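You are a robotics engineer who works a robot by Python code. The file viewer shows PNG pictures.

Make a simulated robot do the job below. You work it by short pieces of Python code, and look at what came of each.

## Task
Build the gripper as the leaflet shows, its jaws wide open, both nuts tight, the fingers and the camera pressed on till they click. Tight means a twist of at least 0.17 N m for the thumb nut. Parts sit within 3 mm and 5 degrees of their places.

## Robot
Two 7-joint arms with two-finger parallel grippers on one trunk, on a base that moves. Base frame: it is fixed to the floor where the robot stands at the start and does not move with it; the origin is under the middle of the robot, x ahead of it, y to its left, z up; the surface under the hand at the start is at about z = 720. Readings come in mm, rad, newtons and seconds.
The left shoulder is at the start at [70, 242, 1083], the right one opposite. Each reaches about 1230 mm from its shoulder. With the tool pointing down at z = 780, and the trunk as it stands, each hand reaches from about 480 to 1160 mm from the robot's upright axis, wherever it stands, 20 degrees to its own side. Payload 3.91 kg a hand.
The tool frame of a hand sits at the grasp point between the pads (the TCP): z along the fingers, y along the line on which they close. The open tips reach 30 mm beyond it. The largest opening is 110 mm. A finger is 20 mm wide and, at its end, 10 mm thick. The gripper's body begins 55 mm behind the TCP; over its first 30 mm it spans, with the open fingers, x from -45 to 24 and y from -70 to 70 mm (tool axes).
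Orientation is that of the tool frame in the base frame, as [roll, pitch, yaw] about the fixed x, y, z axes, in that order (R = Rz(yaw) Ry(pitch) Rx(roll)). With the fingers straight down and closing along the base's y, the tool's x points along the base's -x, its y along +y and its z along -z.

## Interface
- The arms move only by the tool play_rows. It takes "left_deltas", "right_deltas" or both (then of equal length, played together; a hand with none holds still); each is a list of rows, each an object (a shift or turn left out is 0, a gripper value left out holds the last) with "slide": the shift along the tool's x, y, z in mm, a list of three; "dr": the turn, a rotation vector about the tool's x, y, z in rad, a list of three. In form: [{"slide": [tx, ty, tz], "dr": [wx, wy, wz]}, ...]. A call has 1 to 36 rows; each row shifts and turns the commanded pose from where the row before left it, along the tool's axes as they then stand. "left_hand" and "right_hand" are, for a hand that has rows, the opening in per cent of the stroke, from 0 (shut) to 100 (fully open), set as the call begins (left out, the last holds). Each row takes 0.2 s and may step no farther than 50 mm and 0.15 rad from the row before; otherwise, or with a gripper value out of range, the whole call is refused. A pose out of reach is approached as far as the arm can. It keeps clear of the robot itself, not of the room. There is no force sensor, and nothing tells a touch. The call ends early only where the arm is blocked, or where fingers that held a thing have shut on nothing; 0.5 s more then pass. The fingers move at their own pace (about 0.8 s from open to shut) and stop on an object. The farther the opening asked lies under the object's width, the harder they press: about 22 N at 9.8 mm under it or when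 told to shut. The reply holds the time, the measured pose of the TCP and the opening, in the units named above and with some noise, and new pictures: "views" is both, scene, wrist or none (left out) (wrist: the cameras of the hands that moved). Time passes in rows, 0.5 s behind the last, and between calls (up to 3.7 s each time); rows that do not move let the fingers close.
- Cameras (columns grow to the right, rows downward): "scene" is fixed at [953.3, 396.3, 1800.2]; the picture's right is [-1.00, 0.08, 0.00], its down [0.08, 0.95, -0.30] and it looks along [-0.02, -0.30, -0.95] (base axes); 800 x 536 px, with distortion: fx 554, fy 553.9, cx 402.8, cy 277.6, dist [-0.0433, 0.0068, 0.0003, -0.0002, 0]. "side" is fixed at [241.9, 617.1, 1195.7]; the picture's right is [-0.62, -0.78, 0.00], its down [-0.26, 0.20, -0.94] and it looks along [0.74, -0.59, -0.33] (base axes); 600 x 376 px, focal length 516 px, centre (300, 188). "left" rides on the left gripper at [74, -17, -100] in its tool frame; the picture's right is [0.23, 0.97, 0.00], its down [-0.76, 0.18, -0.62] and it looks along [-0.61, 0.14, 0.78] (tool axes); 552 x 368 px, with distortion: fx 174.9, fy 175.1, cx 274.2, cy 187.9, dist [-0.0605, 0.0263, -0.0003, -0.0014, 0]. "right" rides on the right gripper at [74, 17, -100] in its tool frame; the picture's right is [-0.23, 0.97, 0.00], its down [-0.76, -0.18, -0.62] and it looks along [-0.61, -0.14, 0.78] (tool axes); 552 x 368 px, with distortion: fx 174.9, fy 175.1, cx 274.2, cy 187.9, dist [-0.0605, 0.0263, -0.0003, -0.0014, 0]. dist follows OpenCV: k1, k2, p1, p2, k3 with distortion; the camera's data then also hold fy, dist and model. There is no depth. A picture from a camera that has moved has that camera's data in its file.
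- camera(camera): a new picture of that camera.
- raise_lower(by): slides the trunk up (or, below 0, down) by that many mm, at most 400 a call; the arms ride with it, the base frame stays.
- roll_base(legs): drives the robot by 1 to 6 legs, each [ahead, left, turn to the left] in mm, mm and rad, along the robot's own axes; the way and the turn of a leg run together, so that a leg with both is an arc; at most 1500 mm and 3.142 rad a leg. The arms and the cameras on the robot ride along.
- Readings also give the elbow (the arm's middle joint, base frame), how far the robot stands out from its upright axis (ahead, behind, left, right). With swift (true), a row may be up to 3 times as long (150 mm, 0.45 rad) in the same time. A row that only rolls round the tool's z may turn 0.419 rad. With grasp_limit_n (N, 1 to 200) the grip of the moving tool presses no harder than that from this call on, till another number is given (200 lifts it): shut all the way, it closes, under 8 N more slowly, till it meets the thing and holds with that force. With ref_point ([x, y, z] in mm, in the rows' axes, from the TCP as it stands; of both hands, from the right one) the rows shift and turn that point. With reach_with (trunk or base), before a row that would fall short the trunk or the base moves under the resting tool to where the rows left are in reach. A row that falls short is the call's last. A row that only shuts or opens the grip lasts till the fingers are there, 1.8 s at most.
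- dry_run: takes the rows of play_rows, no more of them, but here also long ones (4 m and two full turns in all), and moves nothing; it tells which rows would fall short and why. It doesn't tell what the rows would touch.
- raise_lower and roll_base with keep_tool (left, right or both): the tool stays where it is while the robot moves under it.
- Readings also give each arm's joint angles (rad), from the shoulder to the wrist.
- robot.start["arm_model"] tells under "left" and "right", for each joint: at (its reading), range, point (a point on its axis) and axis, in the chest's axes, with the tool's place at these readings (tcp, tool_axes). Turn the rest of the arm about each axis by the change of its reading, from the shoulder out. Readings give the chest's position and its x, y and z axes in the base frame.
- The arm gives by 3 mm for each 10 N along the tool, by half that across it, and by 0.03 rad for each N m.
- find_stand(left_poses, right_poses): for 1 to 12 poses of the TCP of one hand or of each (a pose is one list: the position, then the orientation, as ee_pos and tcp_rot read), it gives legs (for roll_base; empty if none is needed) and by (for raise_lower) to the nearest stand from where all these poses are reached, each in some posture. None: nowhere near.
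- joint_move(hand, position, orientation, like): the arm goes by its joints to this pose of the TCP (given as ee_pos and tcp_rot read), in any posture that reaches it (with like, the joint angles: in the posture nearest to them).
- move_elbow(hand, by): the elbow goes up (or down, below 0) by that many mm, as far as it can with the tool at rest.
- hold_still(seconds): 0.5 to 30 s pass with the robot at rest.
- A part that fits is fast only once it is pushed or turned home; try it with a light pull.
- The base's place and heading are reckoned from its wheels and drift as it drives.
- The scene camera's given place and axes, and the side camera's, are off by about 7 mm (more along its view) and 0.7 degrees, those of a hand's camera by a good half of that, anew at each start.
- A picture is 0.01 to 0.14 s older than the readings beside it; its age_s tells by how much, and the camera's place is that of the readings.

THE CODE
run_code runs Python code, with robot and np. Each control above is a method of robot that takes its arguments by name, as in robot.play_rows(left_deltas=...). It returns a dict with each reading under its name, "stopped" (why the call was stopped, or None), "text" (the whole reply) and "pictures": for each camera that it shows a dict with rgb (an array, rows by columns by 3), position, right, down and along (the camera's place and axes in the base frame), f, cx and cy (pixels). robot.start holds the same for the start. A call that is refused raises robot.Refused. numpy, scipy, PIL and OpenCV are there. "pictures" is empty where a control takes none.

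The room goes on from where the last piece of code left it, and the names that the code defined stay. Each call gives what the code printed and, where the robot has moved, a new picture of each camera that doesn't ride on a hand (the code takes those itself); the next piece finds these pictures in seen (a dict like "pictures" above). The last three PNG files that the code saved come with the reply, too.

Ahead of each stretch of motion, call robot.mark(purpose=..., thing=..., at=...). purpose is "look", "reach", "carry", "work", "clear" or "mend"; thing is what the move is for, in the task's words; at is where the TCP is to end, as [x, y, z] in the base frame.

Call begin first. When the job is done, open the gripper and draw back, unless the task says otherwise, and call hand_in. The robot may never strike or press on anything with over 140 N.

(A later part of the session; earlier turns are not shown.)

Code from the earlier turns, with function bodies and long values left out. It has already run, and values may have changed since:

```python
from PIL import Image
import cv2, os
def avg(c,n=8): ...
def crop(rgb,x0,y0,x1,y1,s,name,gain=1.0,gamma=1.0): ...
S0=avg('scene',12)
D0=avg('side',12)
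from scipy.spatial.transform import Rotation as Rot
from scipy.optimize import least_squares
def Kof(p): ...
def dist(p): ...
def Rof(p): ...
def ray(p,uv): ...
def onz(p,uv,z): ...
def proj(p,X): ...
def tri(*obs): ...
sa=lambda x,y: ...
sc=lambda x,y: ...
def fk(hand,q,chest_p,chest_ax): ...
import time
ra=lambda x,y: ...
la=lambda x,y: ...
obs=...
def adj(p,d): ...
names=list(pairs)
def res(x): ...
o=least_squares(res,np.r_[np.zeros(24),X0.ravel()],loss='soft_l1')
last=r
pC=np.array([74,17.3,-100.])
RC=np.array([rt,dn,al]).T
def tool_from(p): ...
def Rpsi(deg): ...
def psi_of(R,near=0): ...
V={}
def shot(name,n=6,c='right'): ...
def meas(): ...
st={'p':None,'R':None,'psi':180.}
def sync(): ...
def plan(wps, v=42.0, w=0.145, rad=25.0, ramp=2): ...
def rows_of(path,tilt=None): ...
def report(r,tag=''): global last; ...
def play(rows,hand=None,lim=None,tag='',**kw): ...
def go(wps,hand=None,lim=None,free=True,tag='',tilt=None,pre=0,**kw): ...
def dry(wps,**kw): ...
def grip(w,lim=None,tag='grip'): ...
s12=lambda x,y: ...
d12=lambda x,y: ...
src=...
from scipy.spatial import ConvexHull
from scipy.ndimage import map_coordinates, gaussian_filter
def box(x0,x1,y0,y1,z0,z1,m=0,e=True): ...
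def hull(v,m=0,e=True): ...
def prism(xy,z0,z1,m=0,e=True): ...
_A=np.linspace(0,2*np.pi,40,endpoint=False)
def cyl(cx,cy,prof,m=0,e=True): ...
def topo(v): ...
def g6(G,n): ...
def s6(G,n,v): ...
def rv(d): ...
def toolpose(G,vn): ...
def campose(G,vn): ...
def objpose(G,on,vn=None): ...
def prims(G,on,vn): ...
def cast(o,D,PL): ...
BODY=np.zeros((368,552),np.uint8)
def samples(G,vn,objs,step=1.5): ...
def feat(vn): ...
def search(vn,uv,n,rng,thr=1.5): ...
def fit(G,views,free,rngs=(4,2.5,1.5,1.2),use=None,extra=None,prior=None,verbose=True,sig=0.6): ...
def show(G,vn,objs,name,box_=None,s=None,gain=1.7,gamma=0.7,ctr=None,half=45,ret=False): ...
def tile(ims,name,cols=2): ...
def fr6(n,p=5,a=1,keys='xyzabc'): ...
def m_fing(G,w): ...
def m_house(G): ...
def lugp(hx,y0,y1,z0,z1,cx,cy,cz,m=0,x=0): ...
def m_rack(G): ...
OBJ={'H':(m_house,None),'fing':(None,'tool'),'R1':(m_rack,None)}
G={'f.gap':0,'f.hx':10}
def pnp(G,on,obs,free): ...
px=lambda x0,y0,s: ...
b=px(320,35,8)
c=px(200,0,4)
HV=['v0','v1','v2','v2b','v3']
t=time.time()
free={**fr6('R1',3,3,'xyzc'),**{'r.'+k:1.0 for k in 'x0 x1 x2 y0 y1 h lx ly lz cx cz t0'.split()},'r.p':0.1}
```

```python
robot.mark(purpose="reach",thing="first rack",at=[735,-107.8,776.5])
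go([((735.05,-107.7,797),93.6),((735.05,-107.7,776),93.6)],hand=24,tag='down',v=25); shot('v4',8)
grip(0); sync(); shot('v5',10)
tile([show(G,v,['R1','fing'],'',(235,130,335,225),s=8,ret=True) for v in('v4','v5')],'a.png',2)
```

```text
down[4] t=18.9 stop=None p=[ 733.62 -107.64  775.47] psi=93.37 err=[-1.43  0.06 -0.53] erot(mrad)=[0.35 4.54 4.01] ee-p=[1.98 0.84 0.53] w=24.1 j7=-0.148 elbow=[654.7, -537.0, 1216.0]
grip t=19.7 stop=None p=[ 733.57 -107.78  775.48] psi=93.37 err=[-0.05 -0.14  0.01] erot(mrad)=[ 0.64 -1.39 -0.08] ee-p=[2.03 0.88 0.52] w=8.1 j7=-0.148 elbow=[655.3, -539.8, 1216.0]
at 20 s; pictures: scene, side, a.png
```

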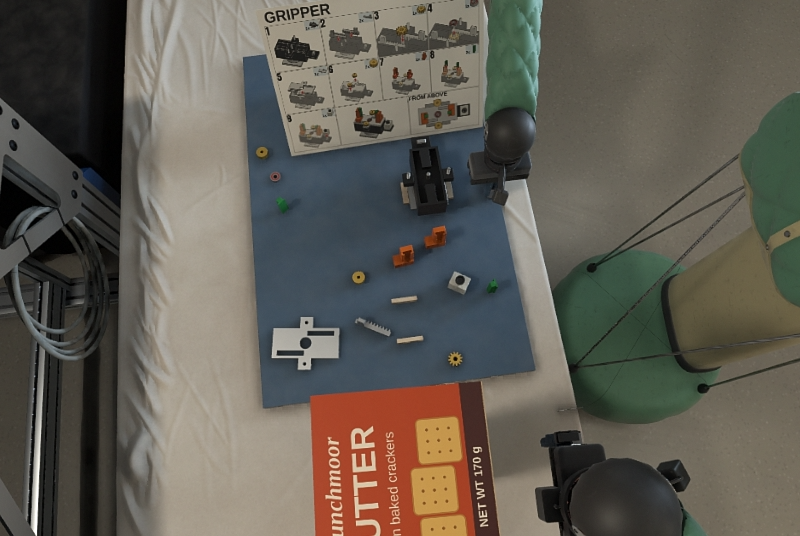

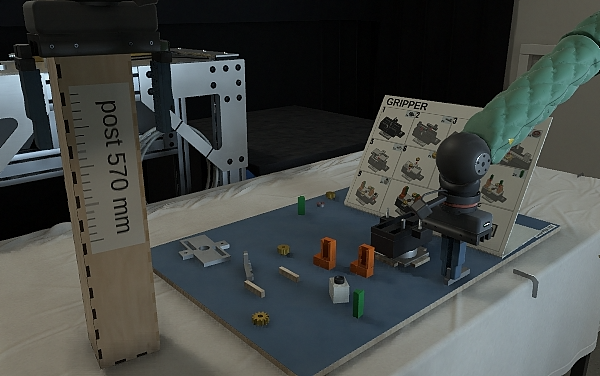

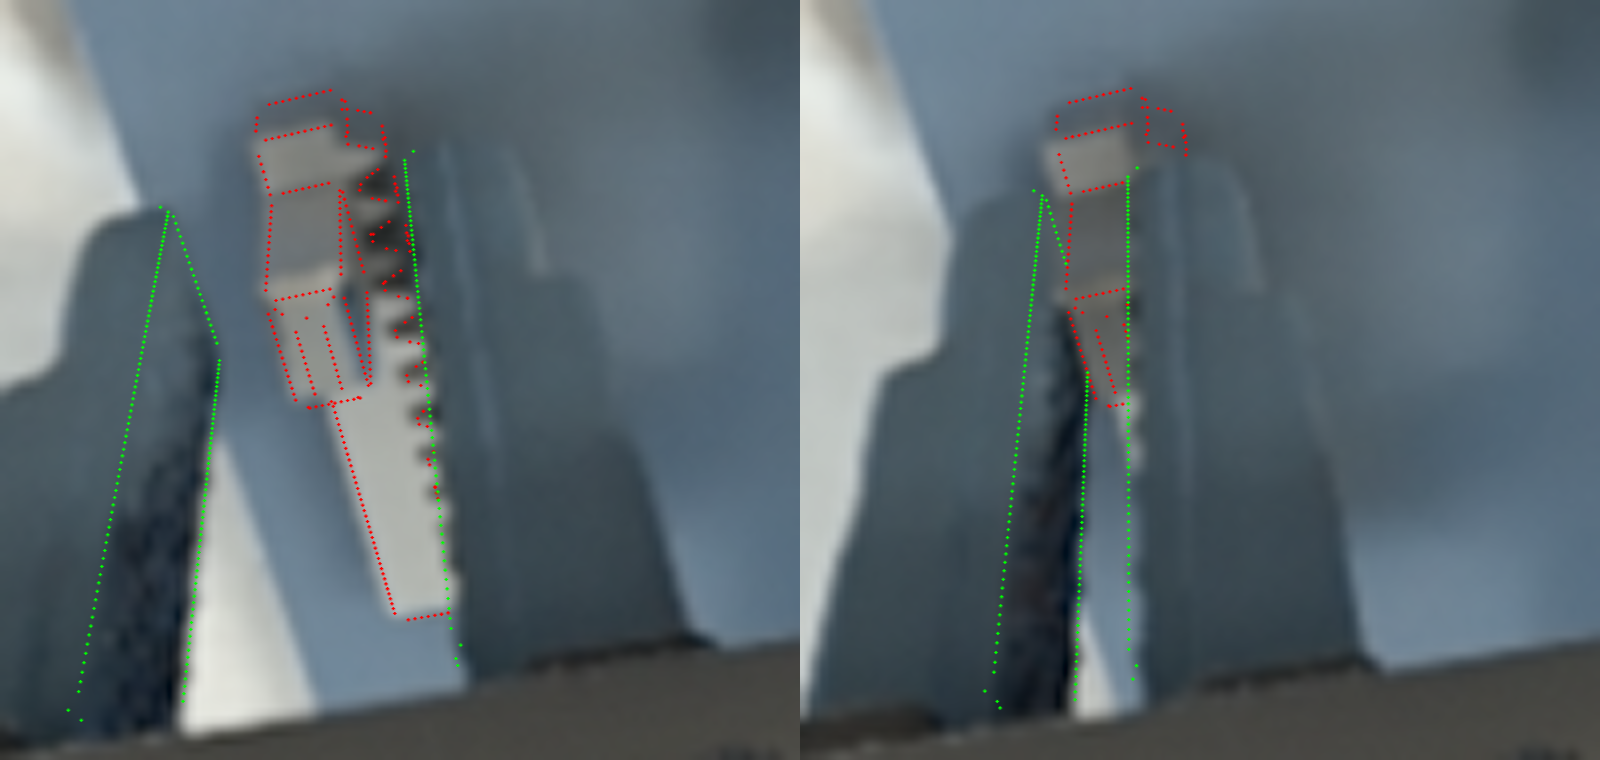

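```python
def Hw(x,y,z):
    p,R=objpose(G,'H'); return p+R@np.array([x,y,z],float)
def inhand(on,new,vn):
    p,R=objpose(G,on,vn); tp,tR=toolpose(G,vn); F=tR@np.diag([1,-1,-1.]); pl=F.T@(p-tp-tR[:,2]*30); Rl=F.T@R
    c=np.degrees(np.arctan2(Rl[1,0],Rl[0,0])); ab=np.degrees(Rot.from_matrix(rv([0,0,c]).T@Rl).as_rotvec())
    OBJ[new]=(OBJ[on][0],'tool'); s6(G,new,[*pl,ab[0],ab[1],c]); print(new,g6(G,new))
def rel(on,vn,ref='H',pr=True):
    p,R=objpose(G,on,vn); hp,hR=objpose(G,ref,vn); pl=hR.T@(p-hp); Rl=hR.T@R
    c=np.degrees(np.arctan2(Rl[1,0],Rl[0,0])); ab=np.degrees(Rot.from_matrix(rv([0,0,c]).T@Rl).as_rotvec())
    o=np.r_[pl,ab[:2],c]
    if pr: print(f'{on} in {ref} @{vn}:',o)
    return o
inhand('R1','T','v4')
tg=Hw(-19.2,44.0,4+43.5)
robot.mark(purpose="carry",thing="first rack",at=[float(x) for x in Hw(-19.2,44,33.5)])
go([((733.6,-107.8,882),93.4),((tg[0],tg[1],882),93.35),(tg,93.35)],tag='over',v=35); shot('v6',10); shot('d6',6,'side')
crop(V['v6']['f32'],200,90,400,230,7,'a.png',2.0,0.65)
```

```text
T [ -0.56  -1.28 -13.45  -0.26  -0.02 -89.72]
over[9] t=21.9 stop=None p=[843.97 -83.98 850.52] psi=93.36 err=[ 0.14 -1.67  1.13] erot(mrad)=[-2.08  1.98 -0.23] ee-p=[0.13 1.58 0.48] w=8.0 j7=-0.307 elbow=[686.7, -509.4, 1260.5]
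at 22 s; pictures: scene, side, a.png
```

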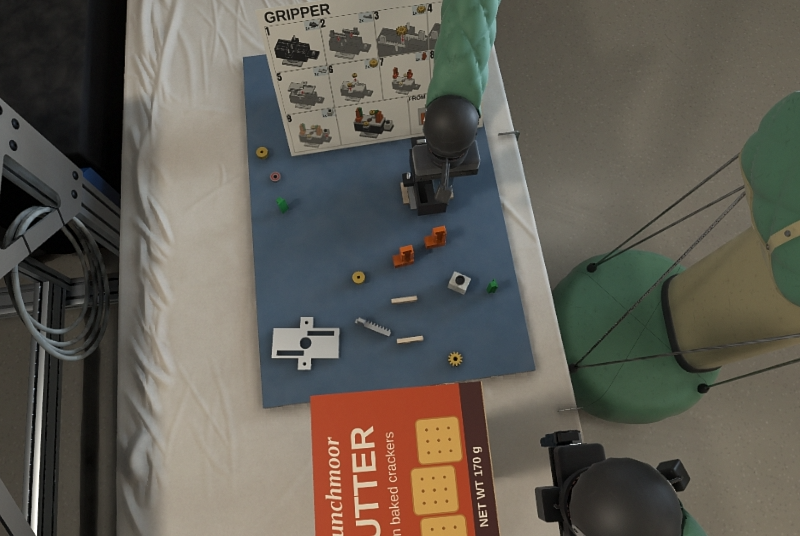

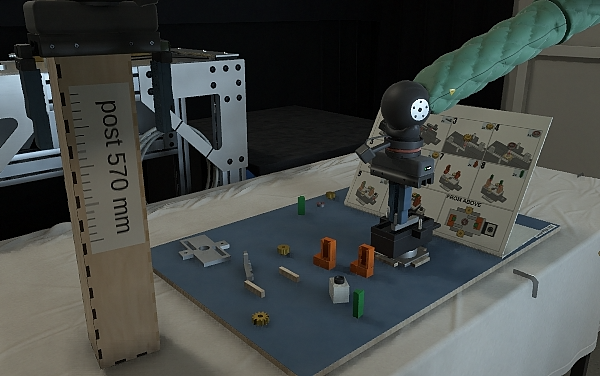

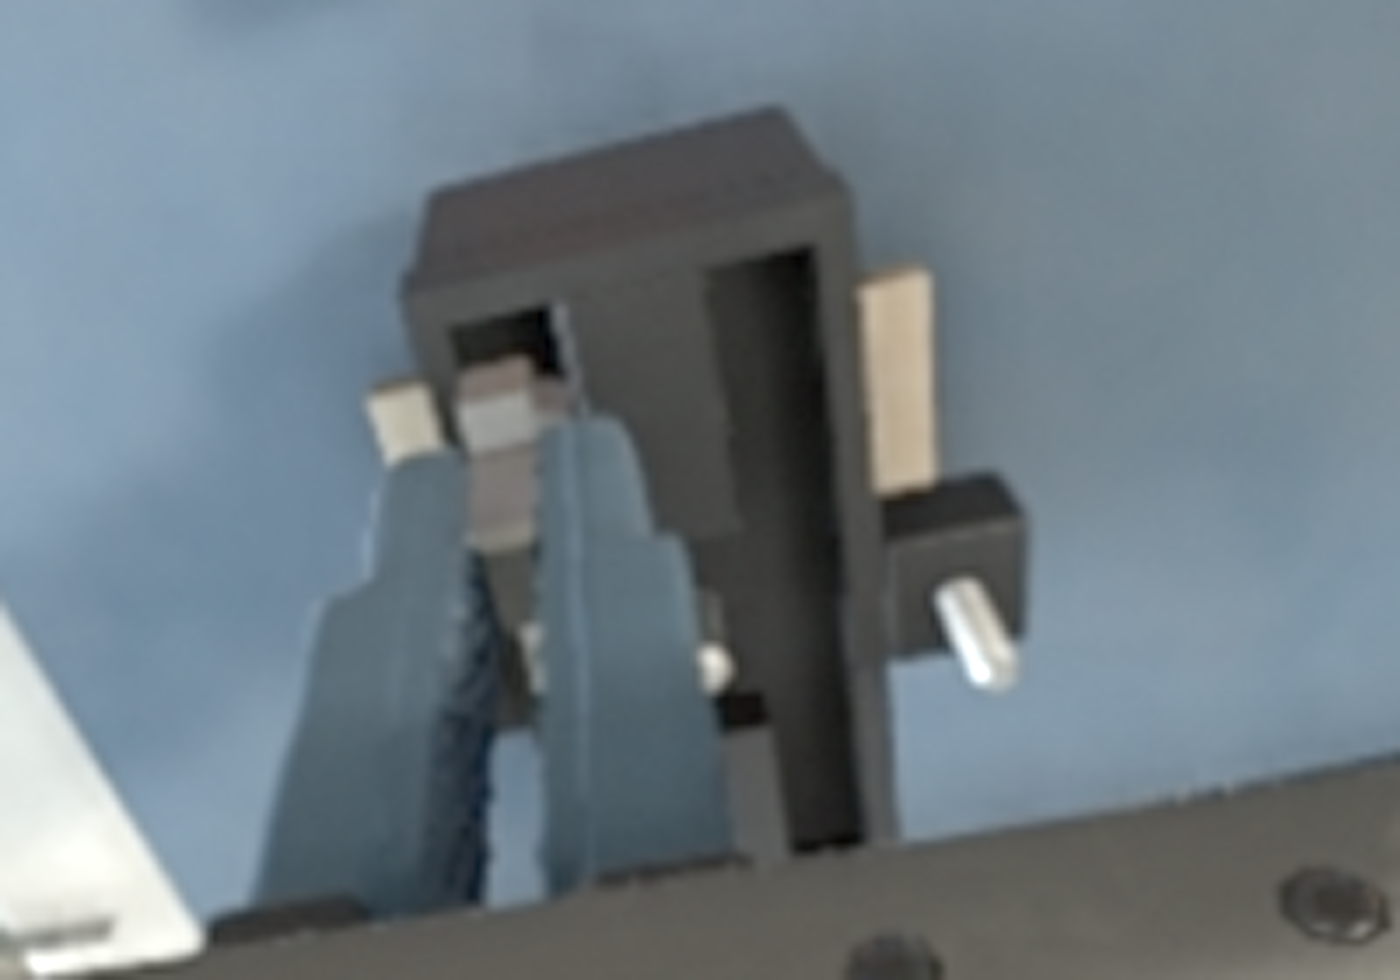

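```python
def m_house(G):
    W,L,wi,li,bw,bl,D=[G['h.'+k] for k in('W','L','wi','li','bw','bl','D')]
    P_=[box(-G['h.W2'],G['h.W2'],-G['h.L2'],G['h.L2'],-G['h.H'],-D)]
    for s in(1,-1):
        P_+=[box(s*wi,s*W,-L,L,-D,0),box(-wi,wi,s*li,s*L,-D,0),box(-bw,bw,s*bl,s*li,-D,G['h.bz']),
             box(s*W,s*G['h.ex'],-G['h.ey'],G['h.ey'],-G['h.ez'],0),
             cyl(s*G['h.sx'],0,[(G['h.sr'],0),(G['h.sr'],G['h.sz']-2),(G['h.sr']-1.5,G['h.sz'])],1)]
    P_.append(cyl(0,0,[(G['h.ar'],-D),(G['h.ar'],G['h.az']-1.5),(G['h.ar']-1.2,G['h.az'])],1))
    return P_
def m_fing(G,w):
    L=[]; h=w/2+G['f.gap']; hx=G['f.hx']
    for s in(1,-1):
        L.append(box(-hx,hx,s*h,s*(h+2),0,70,0))
        L.append(box(-hx-.01,hx+.01,s*(h+1.),s*(h+12),-0.01,85,0,False))
        L.append(hull([[x,s*y,z] for x in(-hx-.5,hx+.5) for y,z in[(h+4,24),(h+17,24),(h+17.5,85),(h+4,85)]],0,False))
    return L
OBJ['H']=(m_house,None); G['h.W2']=28; G['h.L2']=62.5
s6(G,'T',[-0.5,0,-13.45,0,0,-90])
views={v:['H','fing','R1'] for v in HV+['v4']}; views['v5']=['H','fing','T']; views['v6']=['H','fing','T']
HD={'h.'+k:1.5 for k in 'W L W2 L2 wi li bw bl D H ex ey ez sx sr sz ar az'.split()}
RD={**{'r.'+k:0.7 for k in 'x0 x1 x2 y0 y1 h lx ly lz cx cy cz t0'.split()}}; G['r.p']=6.2832
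free={**fr6('H',10,3,'xyzc'),**fr6('he',3,0.4),'f.gap':0.5,'f.hx':0.5,**HD,**RD,**fr6('R1',3,3,'xyzc'),'T.x':1,'T.y':1,'T.z':0.5}
pri={}
for v in views: free.update(fr6(v,0.3,0.06)); pri.update(fr6(v,0,0))
fit(G,views,free,prior=pri,rngs=(2.5,1.5,1.2,1.0))
rel('T','v6'); rel('fing','v6')
show(G,'v6',['H','T','fing'],'a.png',(235,95,365,225),10,gain=2,gamma=.65)
```

```text
v0/H:346,0.30 v0/fing:185,0.26 v0/R1:68,0.47 v1/H:415,0.29 v1/fing:139,0.23 v1/R1:107,0.40 v2/H:952,0.31 v2/fing:156,0.31 v2/R1:108,0.31 v2b/H:977,0.31 v2b/fing:152,0.29 v2b/R1:108,0.29 v3/H:1138,0.37 v3/fing:109,0.32 v3/R1:125,0.29 v4/H:759,0.44 v4/fing:102,0.34 v4/R1:112,0.33 v5/H:1043,0.31 v5/fing:73,0.35 v5/T:54,0.40 v6/H:372,0.36 v6/fing:71,0.40 v6/T:54,0.39
H.x=865.27±0.19  H.y=-124.69±0.22  H.z=801.24±0.34  H.c=3.62±0.07  he.x=-0.93±0.12  he.y=1.97±0.11  he.z=-1.79±0.24  he.a=0.24±0.04  he.b=-0.44±0.05  he.c=0.07±0.05  f.gap=0.50±0.04  f.hx=9.58±0.05  h.W=29.05±0.05  h.L=63.27±0.10  h.W2=28.41±0.08  h.L2=62.94±0.10  h.wi=23.67±0.04  h.li=58.09±0.09  h.bw=9.59±0.03  h.bl=19.26±0.06  h.D=10.11±0.08  h.H=48.00±0.14  h.ex=50.04±0.09  h.ey=11.33±0.05  h.ez=15.18±0.10  h.sx=39.92±0.07  h.sr=2.92±0.03  h.sz=21.15±0.08  h.ar=4.08±0.03  h.az=7.91±0.06  r.x0=-4.01±0.12  r.x1=5.41±0.15  r.x2=9.08±0.16  r.y0=-59.27±0.31  r.y1=12.66±0.18  r.h=9.47±0.32  r.lx=3.79±0.07  r.ly=6.24±0.15  r.lz=33.03±0.47  r.cx=2.52±0.65  r.cy=0.70±0.29  r.cz=0.94±0.47  r.t0=7.70±0.18  R1.x=734.49±0.16  R1.y=-107.91±0.25  R1.z=730.65±0.55  R1.c=3.87±0.16  T.x=0.07±0.30  T.y=0.29±0.15  T.z=-13.45±0.47  v0.x=-0.20±0.25  v0.y=-0.19±0.25  v0.z=-0.05±0.27  v0.a=-0.04±0.05  v0.b=0.03±0.05  v0.c=0.01±0.05  v1.x=-0.28±0.21  v1.y=-0.24±0.20  v1.z=-0.20±0.23  v1.a=-0.05±0.05  v1.b=0.05±0.05  v1.c=0.03±0.05  v2.x=-0.13±0.15  v2.y=0.50±0.16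  v2.z=-0.79±0.17  v2.a=0.08±0.05  v2.b=0.01±0.05  v2.c=-0.05±0.04  v2b.x=-0.25±0.15  v2b.y=0.36±0.16  v2b.z=-0.61±0.17  v2b.a=0.01±0.05  v2b.b=0.02±0.05  v2b.c=0.01±0.04  v3.x=-0.54±0.13  v3.y=-0.21±0.14  v3.z=0.36±0.15  v3.a=-0.08±0.04  v3.b=0.00±0.04  v3.c=-0.03±0.04  v4.x=0.61±0.13  v4.y=-0.01±0.14  v4.z=0.41±0.16  v4.a=0.06±0.04  v4.b=0.03±0.04  v4.c=0.00±0.04  v5.x=0.48±0.14  v5.y=0.21±0.15  v5.z=0.06±0.17  v5.a=-0.03±0.04  v5.b=-0.05±0.04  v5.c=0.09±0.04  v6.x=0.31±0.19  v6.y=-0.41±0.19  v6.z=0.85±0.22  v6.a=-0.03±0.06  v6.b=-0.03±0.06  v6.c=0.01±0.05
T in H @v6: [-18.58  41.68   6.67   0.08  -0.15  -0.25]
fing in H @v6: [-18.32  41.59  20.12  -0.15  -0.08  89.75]
a.png v6 origin 235 95 scale 10
at 22 s; pictures: a.png
```

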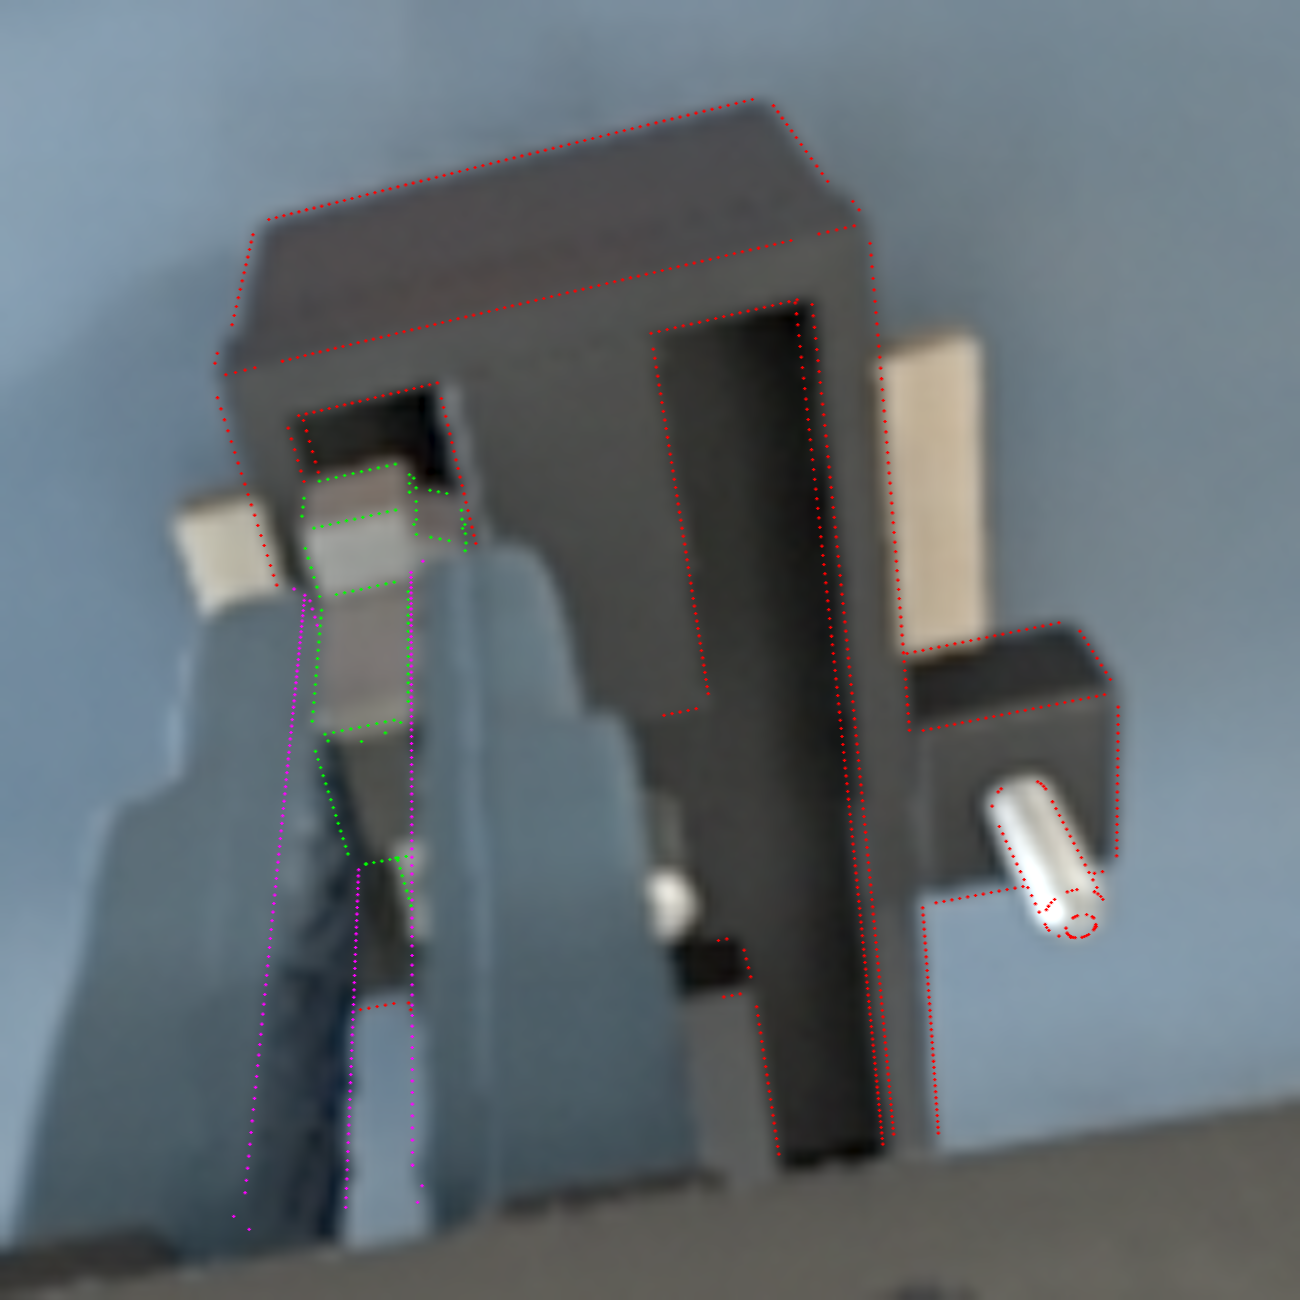

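```python
def nudge(ds,dpsi=0,tilt=(0,0),v=12,tag='nudge',hand=None,lim=None,frame='H',pre=0,post=0,**kw):
    """ds: list of cumulative offsets in the housing's axes; tilt: turn (deg) about those x,y axes, about the finger tips"""
    if np.ndim(ds)==1: ds=[ds]
    hR=objpose(G,frame)[1] if frame else np.eye(3)
    Rt=hR@rv([tilt[0],tilt[1],0])@hR.T; R1_=rv([0,0,dpsi])@Rt@st['R']; off=(st['R'][:,2]-R1_[:,2])*30
    E=Rot.from_matrix(Rpsi(st['psi']+dpsi).T@R1_).as_rotvec()
    path=plan([(st['p']+off+hR@np.array(d,float),st['psi']+dpsi) for d in ds],v=v,**{'rad':1.5,'ramp':1,**kw})
    rows,p,R,a=rows_of(path,E); r=play([{}]*pre+rows+[{}]*post,hand,lim)
    st['p'],st['R'],st['psi']=p,R,a; out=report(r,tag+f'[{len(rows)}]')
    if r['stopped']: sync(); raise RuntimeError('stopped')
    return out
NV=[6]
def look(objs,free={},n=8,use=None,rngs=(2.5,1.5,1.0),sp=0.7,verbose=True):
    NV[0]+=1; vn=f'v{NV[0]}'; shot(vn,n)
    fit(G,{vn:objs},{**fr6(vn,sp,0.08),**free},rngs=rngs,use=use,verbose=verbose); return vn
nudge([-0.65,2.5,-5.2],0.25)
vn=look(['H','T','fing']); rel('T',vn)
```

```text
nudge[1] t=22.6 stop=None p=[843.18 -80.89 846.27] psi=93.42 err=[0.02 0.64 0.96] erot(mrad)=[ 0.68 -1.94  3.37] ee-p=[ 0.62  0.69 -1.07] w=8.0 j7=-0.302 elbow=[686.4, -511.0, 1259.0]
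v7/H:350,0.31 v7/T:54,0.36 v7/fing:77,0.44
v7.x=0.14±0.10  v7.y=-0.31±0.15  v7.z=0.37±0.24  v7.a=-0.00±0.07  v7.b=0.01±0.08  v7.c=0.01±0.06
T in H @v7: [-19.38  44.86   1.94  -0.    -0.07  -0.19]
at 23 s; pictures: scene, side
```

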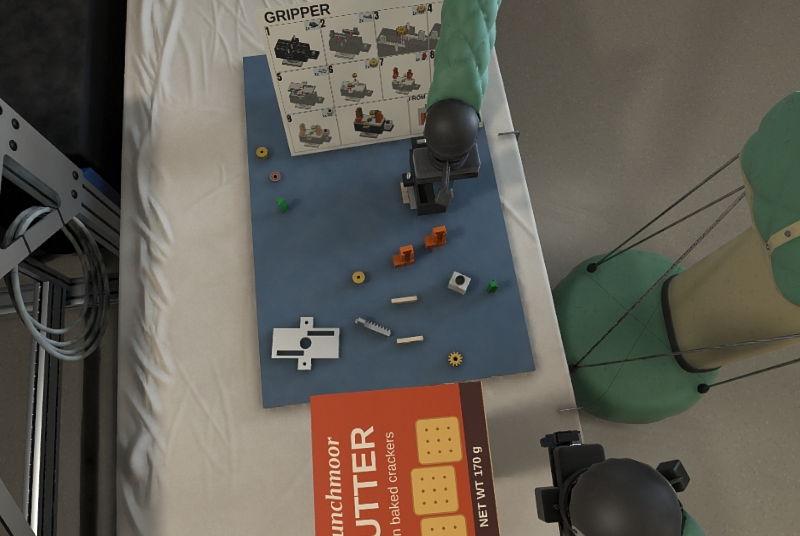

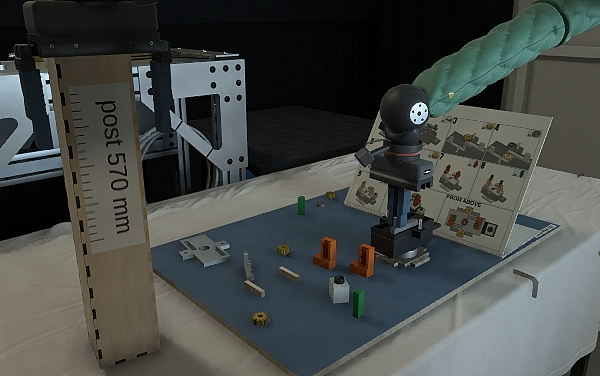

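```python
nudge([[0.15,-0.4,-1],[0.15,-0.4,-12.2]],0.15,v=5)
vn=look(['H','T','fing'],{'T.x':1,'T.z':1}); rel('T',vn)
show(G,vn,['H','T','fing'],'a.png',(235,95,365,225),7,gain=2,gamma=.65)
```

```text
nudge[4] t=23.9 stop=None p=[844.52 -80.23 834.82] psi=93.90 err=[1.18 1.69 1.71] erot(mrad)=[ 0.6  -1.3  -2.41] ee-p=[-1.32  0.33  1.48] w=8.0 j7=-0.309 elbow=[694.6, -507.5, 1253.7]
v8/H:336,0.31 v8/T:45,0.43 v8/fing:79,0.44
v8.x=-0.64±0.09  v8.y=-1.09±0.14  v8.z=1.47±0.23  v8.a=-0.02±0.07  v8.b=0.00±0.08  v8.c=-0.04±0.06  T.x=0.02±0.35  T.z=-13.50±0.67
T in H @v8: [-18.84  44.66  -8.45   0.02  -0.08   0.24]
a.png v8 origin 235 95 scale 7
at 24 s; pictures: scene, side, a.png
```

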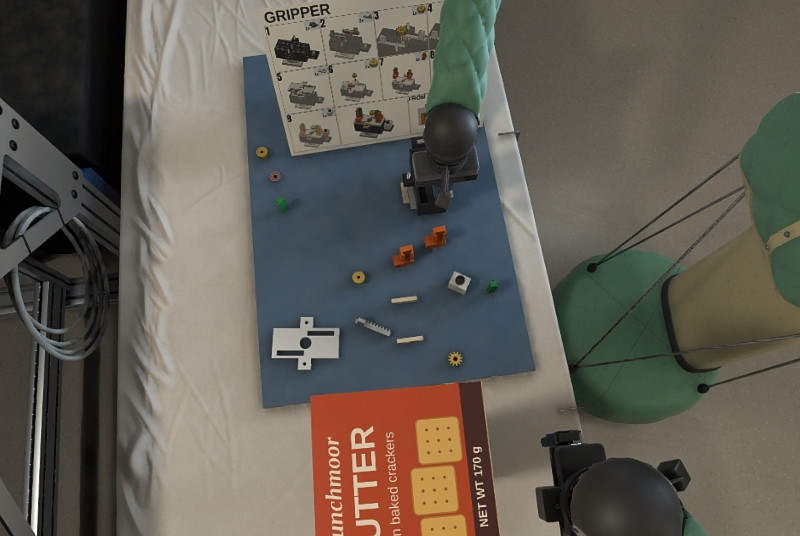

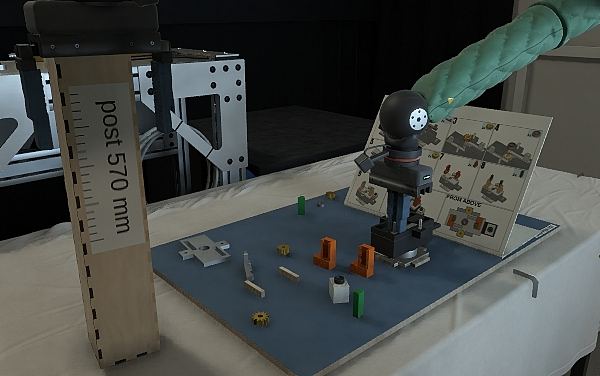

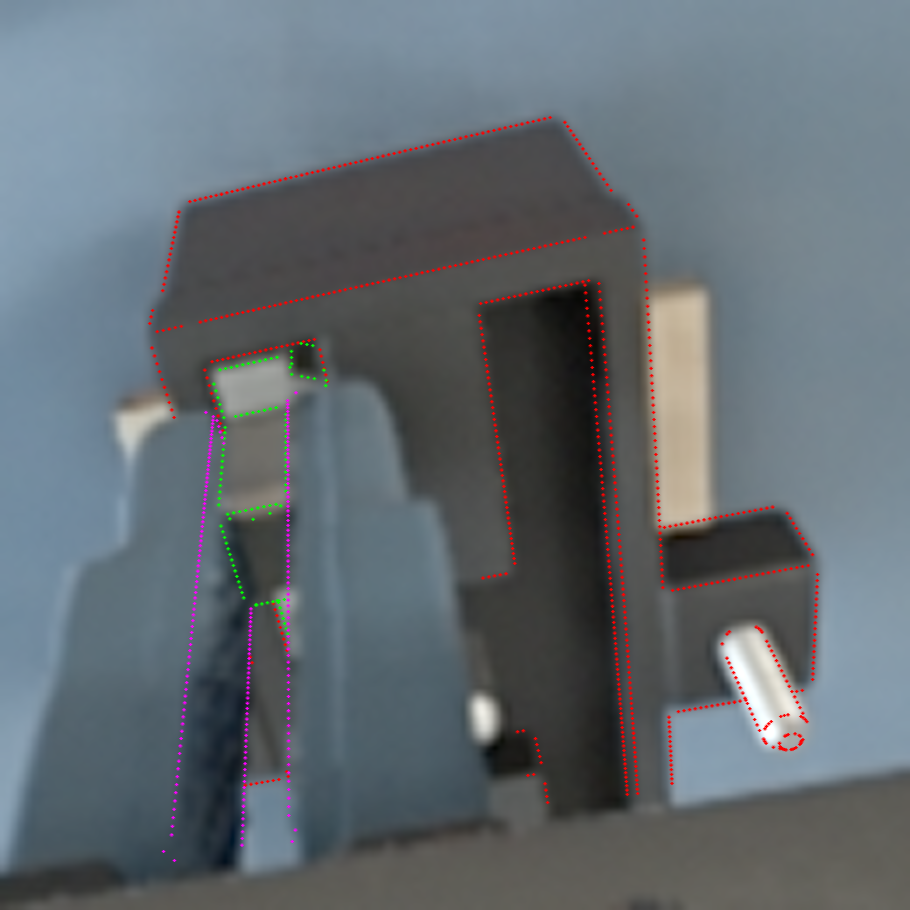

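```python
for n_ in('cs','cd'):
    G[n_+'.x']+=1.8; G[n_+'.y']+=5.8; G[n_+'.z']-=1
OBJ['R2']=(m_rack,None); MZ=730.5
a=onz(campose(G,'s0'),sa(600,973),763.5); b=onz(campose(G,'s0'),sa(748,1046),740); print(a,b)
s6(G,'R2',[a[0],a[1],MZ,0,0,np.degrees(np.arctan2(*(a-b)[1::-1]))-90])
ptn=['gear','nutA','nutB','bear','cam','hole1','hole2','holeC','leafBL','padA','padB']
for n_ in ptn: s6(G,'pt'+n_,[*(o.x[24:].reshape(-1,3)[names.index(n_)]+[1.8,5.8,-1]),0,0,0])
def extra(G):
    r=[]; cs={'S':campose(G,'s0'),'D':campose(G,'d0')}
    for c_,n_,uv in obs:
        if c_ in cs and n_ in ptn: r+=list((proj(cs[c_],g6(G,'pt'+n_)[:3])-uv)/0.3)
    r+=list((proj(campose(G,'v1'),g6(G,'ptnutA')[:3])-px(0,0,2.8)(1373,290))/0.4)
    r+=[(G['ptnutA.z']-G['ptnutB.z'])/.3,(G['ptpadA.z']-G['ptpadB.z'])/.5,(G['pthole1.z']-G['pthole2.z'])/.3,(G['ptbear.z']-MZ-7)/.7]
    return np.array(r)
free={**fr6('cs',5,.5),**fr6('cd',5,.5),**fr6('R2',5,5,'xyc')}
for n_ in ptn: free.update(fr6('pt'+n_,20,1,'xyz'))
fit(G,{'s0':['H','R1','R2'],'d0':['H','R1','R2'],'v0':['R2','fing']},free,extra=extra,rngs=(2,1.5,1),use=['H','R1','R2'])
tile([show(G,v,['R2'],'',s=12,ret=True) for v in('s0','d0','v0')],'a.png',3)
```

```text
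[1019.47  149.17  763.5 ] [965.66 176.73 740.  ]
s0/H:532,0.34 s0/R1:81,0.33 s0/R2:87,0.38 d0/H:362,0.32 d0/R1:70,0.33 d0/R2:79,0.38 v0/R2:76,0.45
cs.x=4.76±2.41  cs.y=-1.84±2.54  cs.z=-13.40±1.64  cs.a=-0.13±0.14  cs.b=0.09±0.13  cs.c=-0.40±0.05  cd.x=3.07±1.33  cd.y=6.86±1.36  cd.z=-0.52±1.38  cd.a=0.39±0.08  cd.b=-0.16±0.09  cd.c=-0.11±0.05  R2.x=1016.43±0.30  R2.y=149.68±0.33  R2.c=-117.62±0.40  ptgear.x=842.68±0.62  ptgear.y=233.10±0.56  ptgear.z=739.77±0.75  ptnutA.x=1016.88±0.52  ptnutA.y=58.66±0.32  ptnutA.z=746.37±0.49  ptnutB.x=1208.60±0.83  ptnutB.y=-236.99±0.93  ptnutB.z=746.42±0.55  ptbear.x=1182.06±0.77  ptbear.y=-180.18±0.86  ptbear.z=737.62±0.60  ptcam.x=820.65±0.54  ptcam.y=85.67±0.59  ptcam.z=768.76±0.71  pthole1.x=1122.56±0.70  pthole1.y=141.18±0.62  pthole1.z=738.98±0.73  pthole2.x=1128.34±0.72  pthole2.y=220.97±0.60  pthole2.z=739.00±0.73  ptholeC.x=1125.37±0.74  ptholeC.y=181.21±0.63  ptholeC.z=739.26±0.92  ptleafBL.x=1148.18±0.86  ptleafBL.y=-230.66±1.11  ptleafBL.z=731.04±1.15  ptpadA.x=758.48±0.52  ptpadA.y=100.41±0.57  ptpadA.z=776.51±0.57  ptpadB.x=1164.58±0.70  ptpadB.y=-105.28±0.75  ptpadB.z=776.46±0.63
at 24 s; pictures: a.png
```

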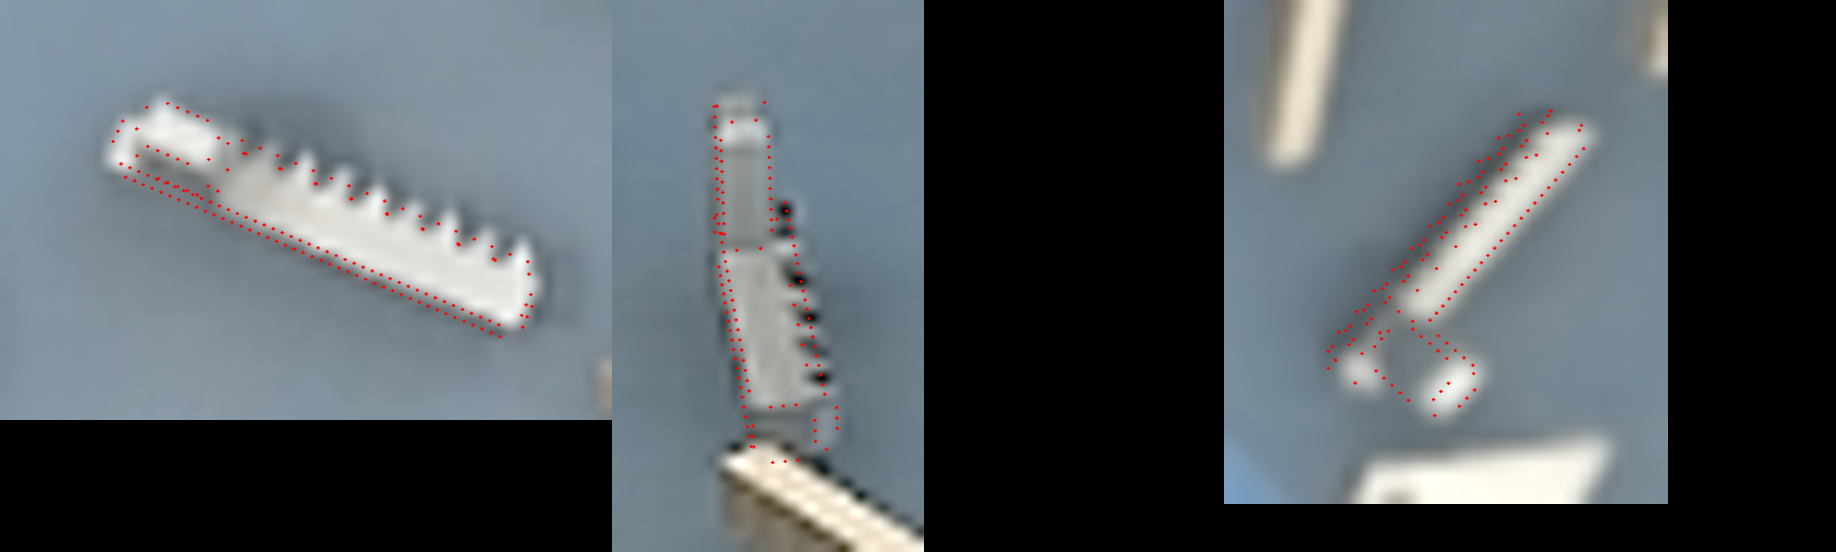

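```python
robot.mark(purpose="clear",thing="first rack",at=[843.5,-81,880])
grip(22,tag='open')
robot.mark(purpose="reach",thing="second rack",at=[1016.4,149.7,775.5])
p=st['p']
go([((p[0],p[1],892),st['psi']),((1016.4,149.7,850),152.4),((1016.4,149.7,803),152.4)],hand=28,tag='toR2',free=False)
vn=look(['R2','fing'],fr6('R2',3,2,'xyc'),sp=0.3,rngs=(4,2.5,1.5,1)); rel('fing',vn,'R2')
show(G,vn,['R2','fing'],'a.png',(215,60,365,225),7); show(G,vn,[],'b.png',(0,0,552,260),3)
```

```text
open t=24.4 stop=None p=[844.86 -80.71 832.92] psi=93.78 err=[ 1.52  1.21 -0.2 ] erot(mrad)=[ 1.75 -2.27 -0.36] ee-p=[ 0.44  1.41 -0.92] w=22.0 j7=-0.307 elbow=[695.8, -506.5, 1253.0]
toR2[12] t=27.3 stop=None p=[1016.54  152.35  801.65] psi=152.21 err=[ 0.14  2.65 -1.35] erot(mrad)=[ 2.43 -2.86  3.26] ee-p=[-0.54  0.55  1.15] w=27.9 j7=-1.431 elbow=[816.0, -258.7, 1219.4]
v9/R2:162,0.46 v9/fing:124,0.25
v9.x=0.00±0.30  v9.y=-0.02±0.30  v9.z=0.11±0.28  v9.a=0.01±0.08  v9.b=0.00±0.08  v9.c=0.00±0.08  R2.x=1016.14±0.33  R2.y=152.10±0.34  R2.c=-118.04±0.22
fing in R2 @v9: [ -0.32   0.34  41.27   0.13   0.16 -89.74]
a.png v9 origin 215 60 scale 7
b.png v9 origin 0 0 scale 3
at 27 s; pictures: scene, side, a.png, b.png
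```

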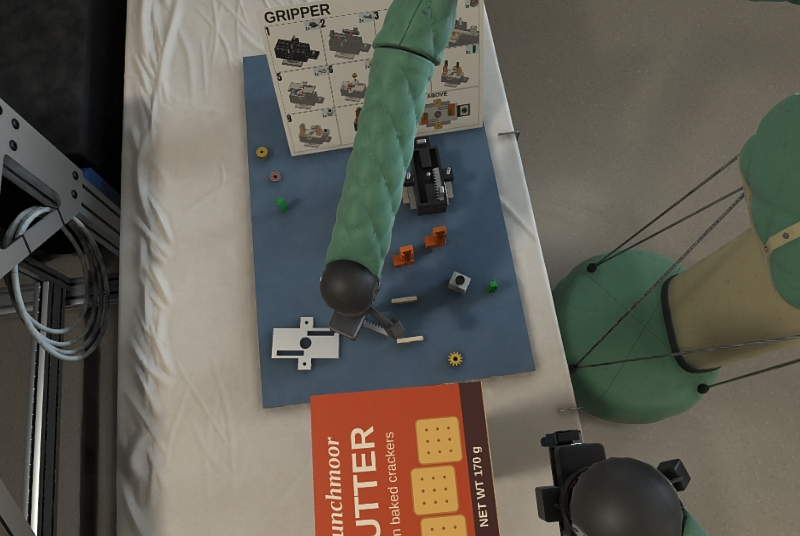

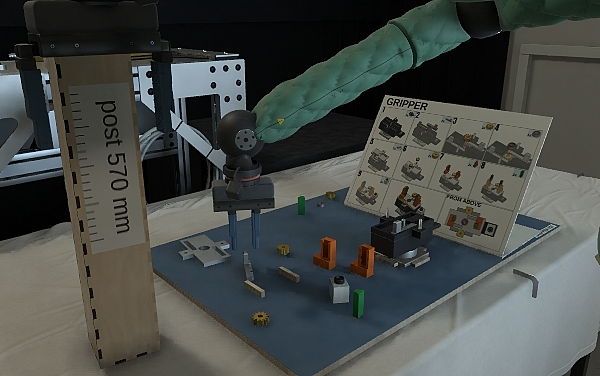

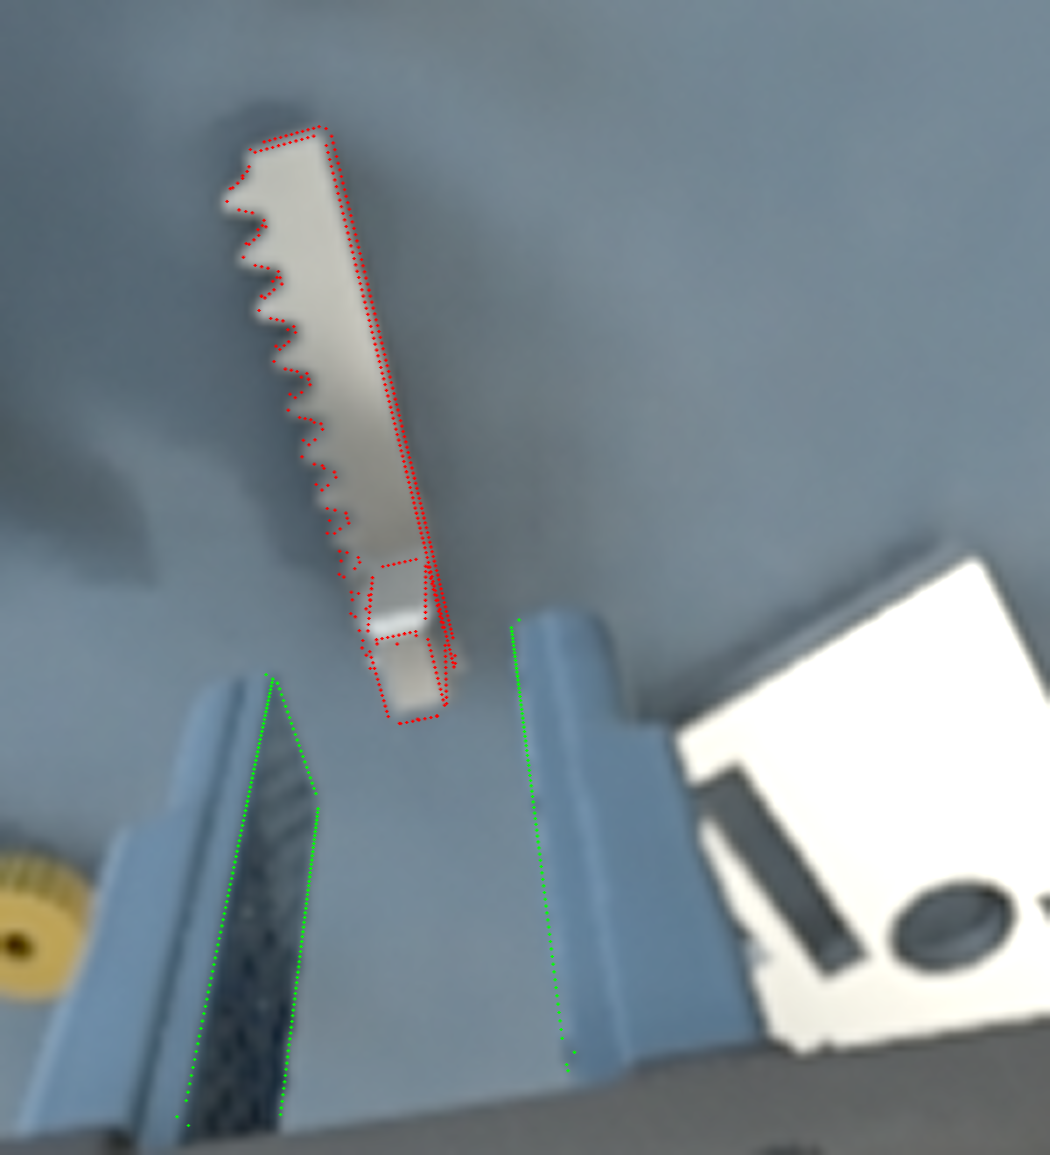

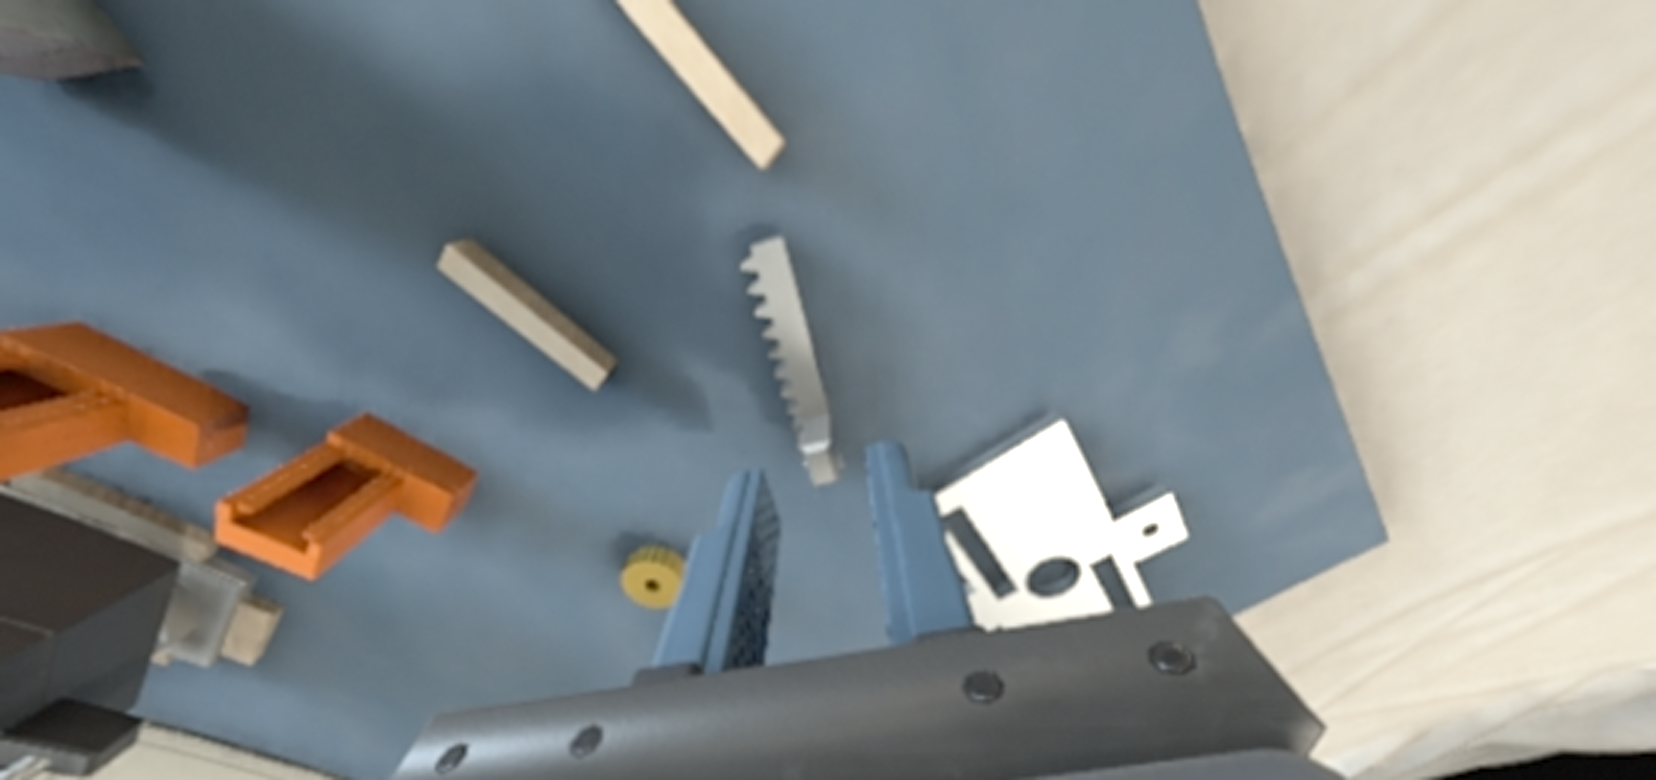

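```python
nudge([[0.3,-0.3,-3],[0.3,-0.3,-26.8]],-0.26,v=16,frame='R2',hand=22)
vn=look(['R2','fing'],sp=1.0); rel('fing',vn,'R2'); inhand('R2','T2',vn); vR2=vn
grip(0)
assert 6<last['right_gripper_width']<10
tg=Hw(19.2,-44.0,5+45)
robot.mark(purpose="carry",thing="second rack",at=[float(x) for x in Hw(19.2,-44.3,35)])
p=st['p']
go([((p[0],p[1],850),st['psi']),((970,50,885),125),((tg[0],tg[1]-1.5,885),93.6),(tg-[0,1.5,0],93.6)],tag='over',free=False)
G['T2.y']=0; G['T2.a']=0; G['T2.b']=0; G['T2.c']=90
OBJ['RA']=(m_rack,'H'); s6(G,'RA',[-19,44.5,-10,0,0,0])
vn=look(['H','T2','fing','RA'],{**fr6('T2',0.7,0.5,'xyzc'),**fr6('RA',0.7,0.5,'xyzc')},rngs=(3,2,1.5,1)); rel('T2',vn)
show(G,vn,['H','T2','fing','RA'],'a.png',(170,0,360,225),6,gain=2,gamma=.65)
```

```text
nudge[3] t=28.4 stop=None p=[1016.78  151.34  775.01] psi=152.24 err=[ 0.79  1.77 -1.19] erot(mrad)=[ 4.   -0.5  -1.67] ee-p=[-0.88  1.56 -0.71] w=21.6 j7=-1.442 elbow=[816.1, -252.2, 1197.1]
v10/R2:167,0.46 v10/fing:124,0.32
v10.x=0.14±0.11  v10.y=0.75±0.13  v10.z=-0.41±0.42  v10.a=0.01±0.08  v10.b=-0.00±0.08  v10.c=-0.02±0.07
fing in R2 @v10: [ -0.25   0.71  14.1    0.22   0.03 -89.74]
T2 [  0.72   0.19 -14.1   -0.03   0.22  89.74]
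grip t=29.1 stop=None p=[1016.59  151.22  775.42] psi=152.24 err=[ 0.59  1.64 -0.78] erot(mrad)=[ 5.66 -0.26 -1.81] ee-p=[-0.89  1.58 -0.72] w=7.8 j7=-1.442 elbow=[817.4, -253.9, 1197.8]
over[13] t=32.2 stop=None p=[ 888.85 -165.4   850.54] psi=93.68 err=[ 1.64  3.49 -0.71] erot(mrad)=[ 2.44 -1.27 -1.41] ee-p=[-0.85 -1.    0.76] w=7.7 j7=-0.522 elbow=[649.3, -553.0, 1268.4]
v11/H:767,0.40 v11/T2:151,0.51 v11/fing:69,0.38 v11/RA:149,0.37
v11.x=-0.93±0.08  v11.y=-1.80±0.09  v11.z=-0.38±0.16  v11.a=-0.05±0.07  v11.b=0.08±0.06  v11.c=0.12±0.04  T2.x=0.80±0.13  T2.y=-0.36±0.14  T2.z=-14.32±0.40  T2.c=89.58±0.20  RA.x=-19.41±0.19  RA.y=43.45±0.10  RA.z=-11.05±0.45  RA.c=-0.02±0.14
T2 in H @v11: [ 20.1  -43.15   4.58   0.12  -0.22 179.75]
a.png v11 origin 170 0 scale 6
at 32 s; pictures: scene, side, a.png
```

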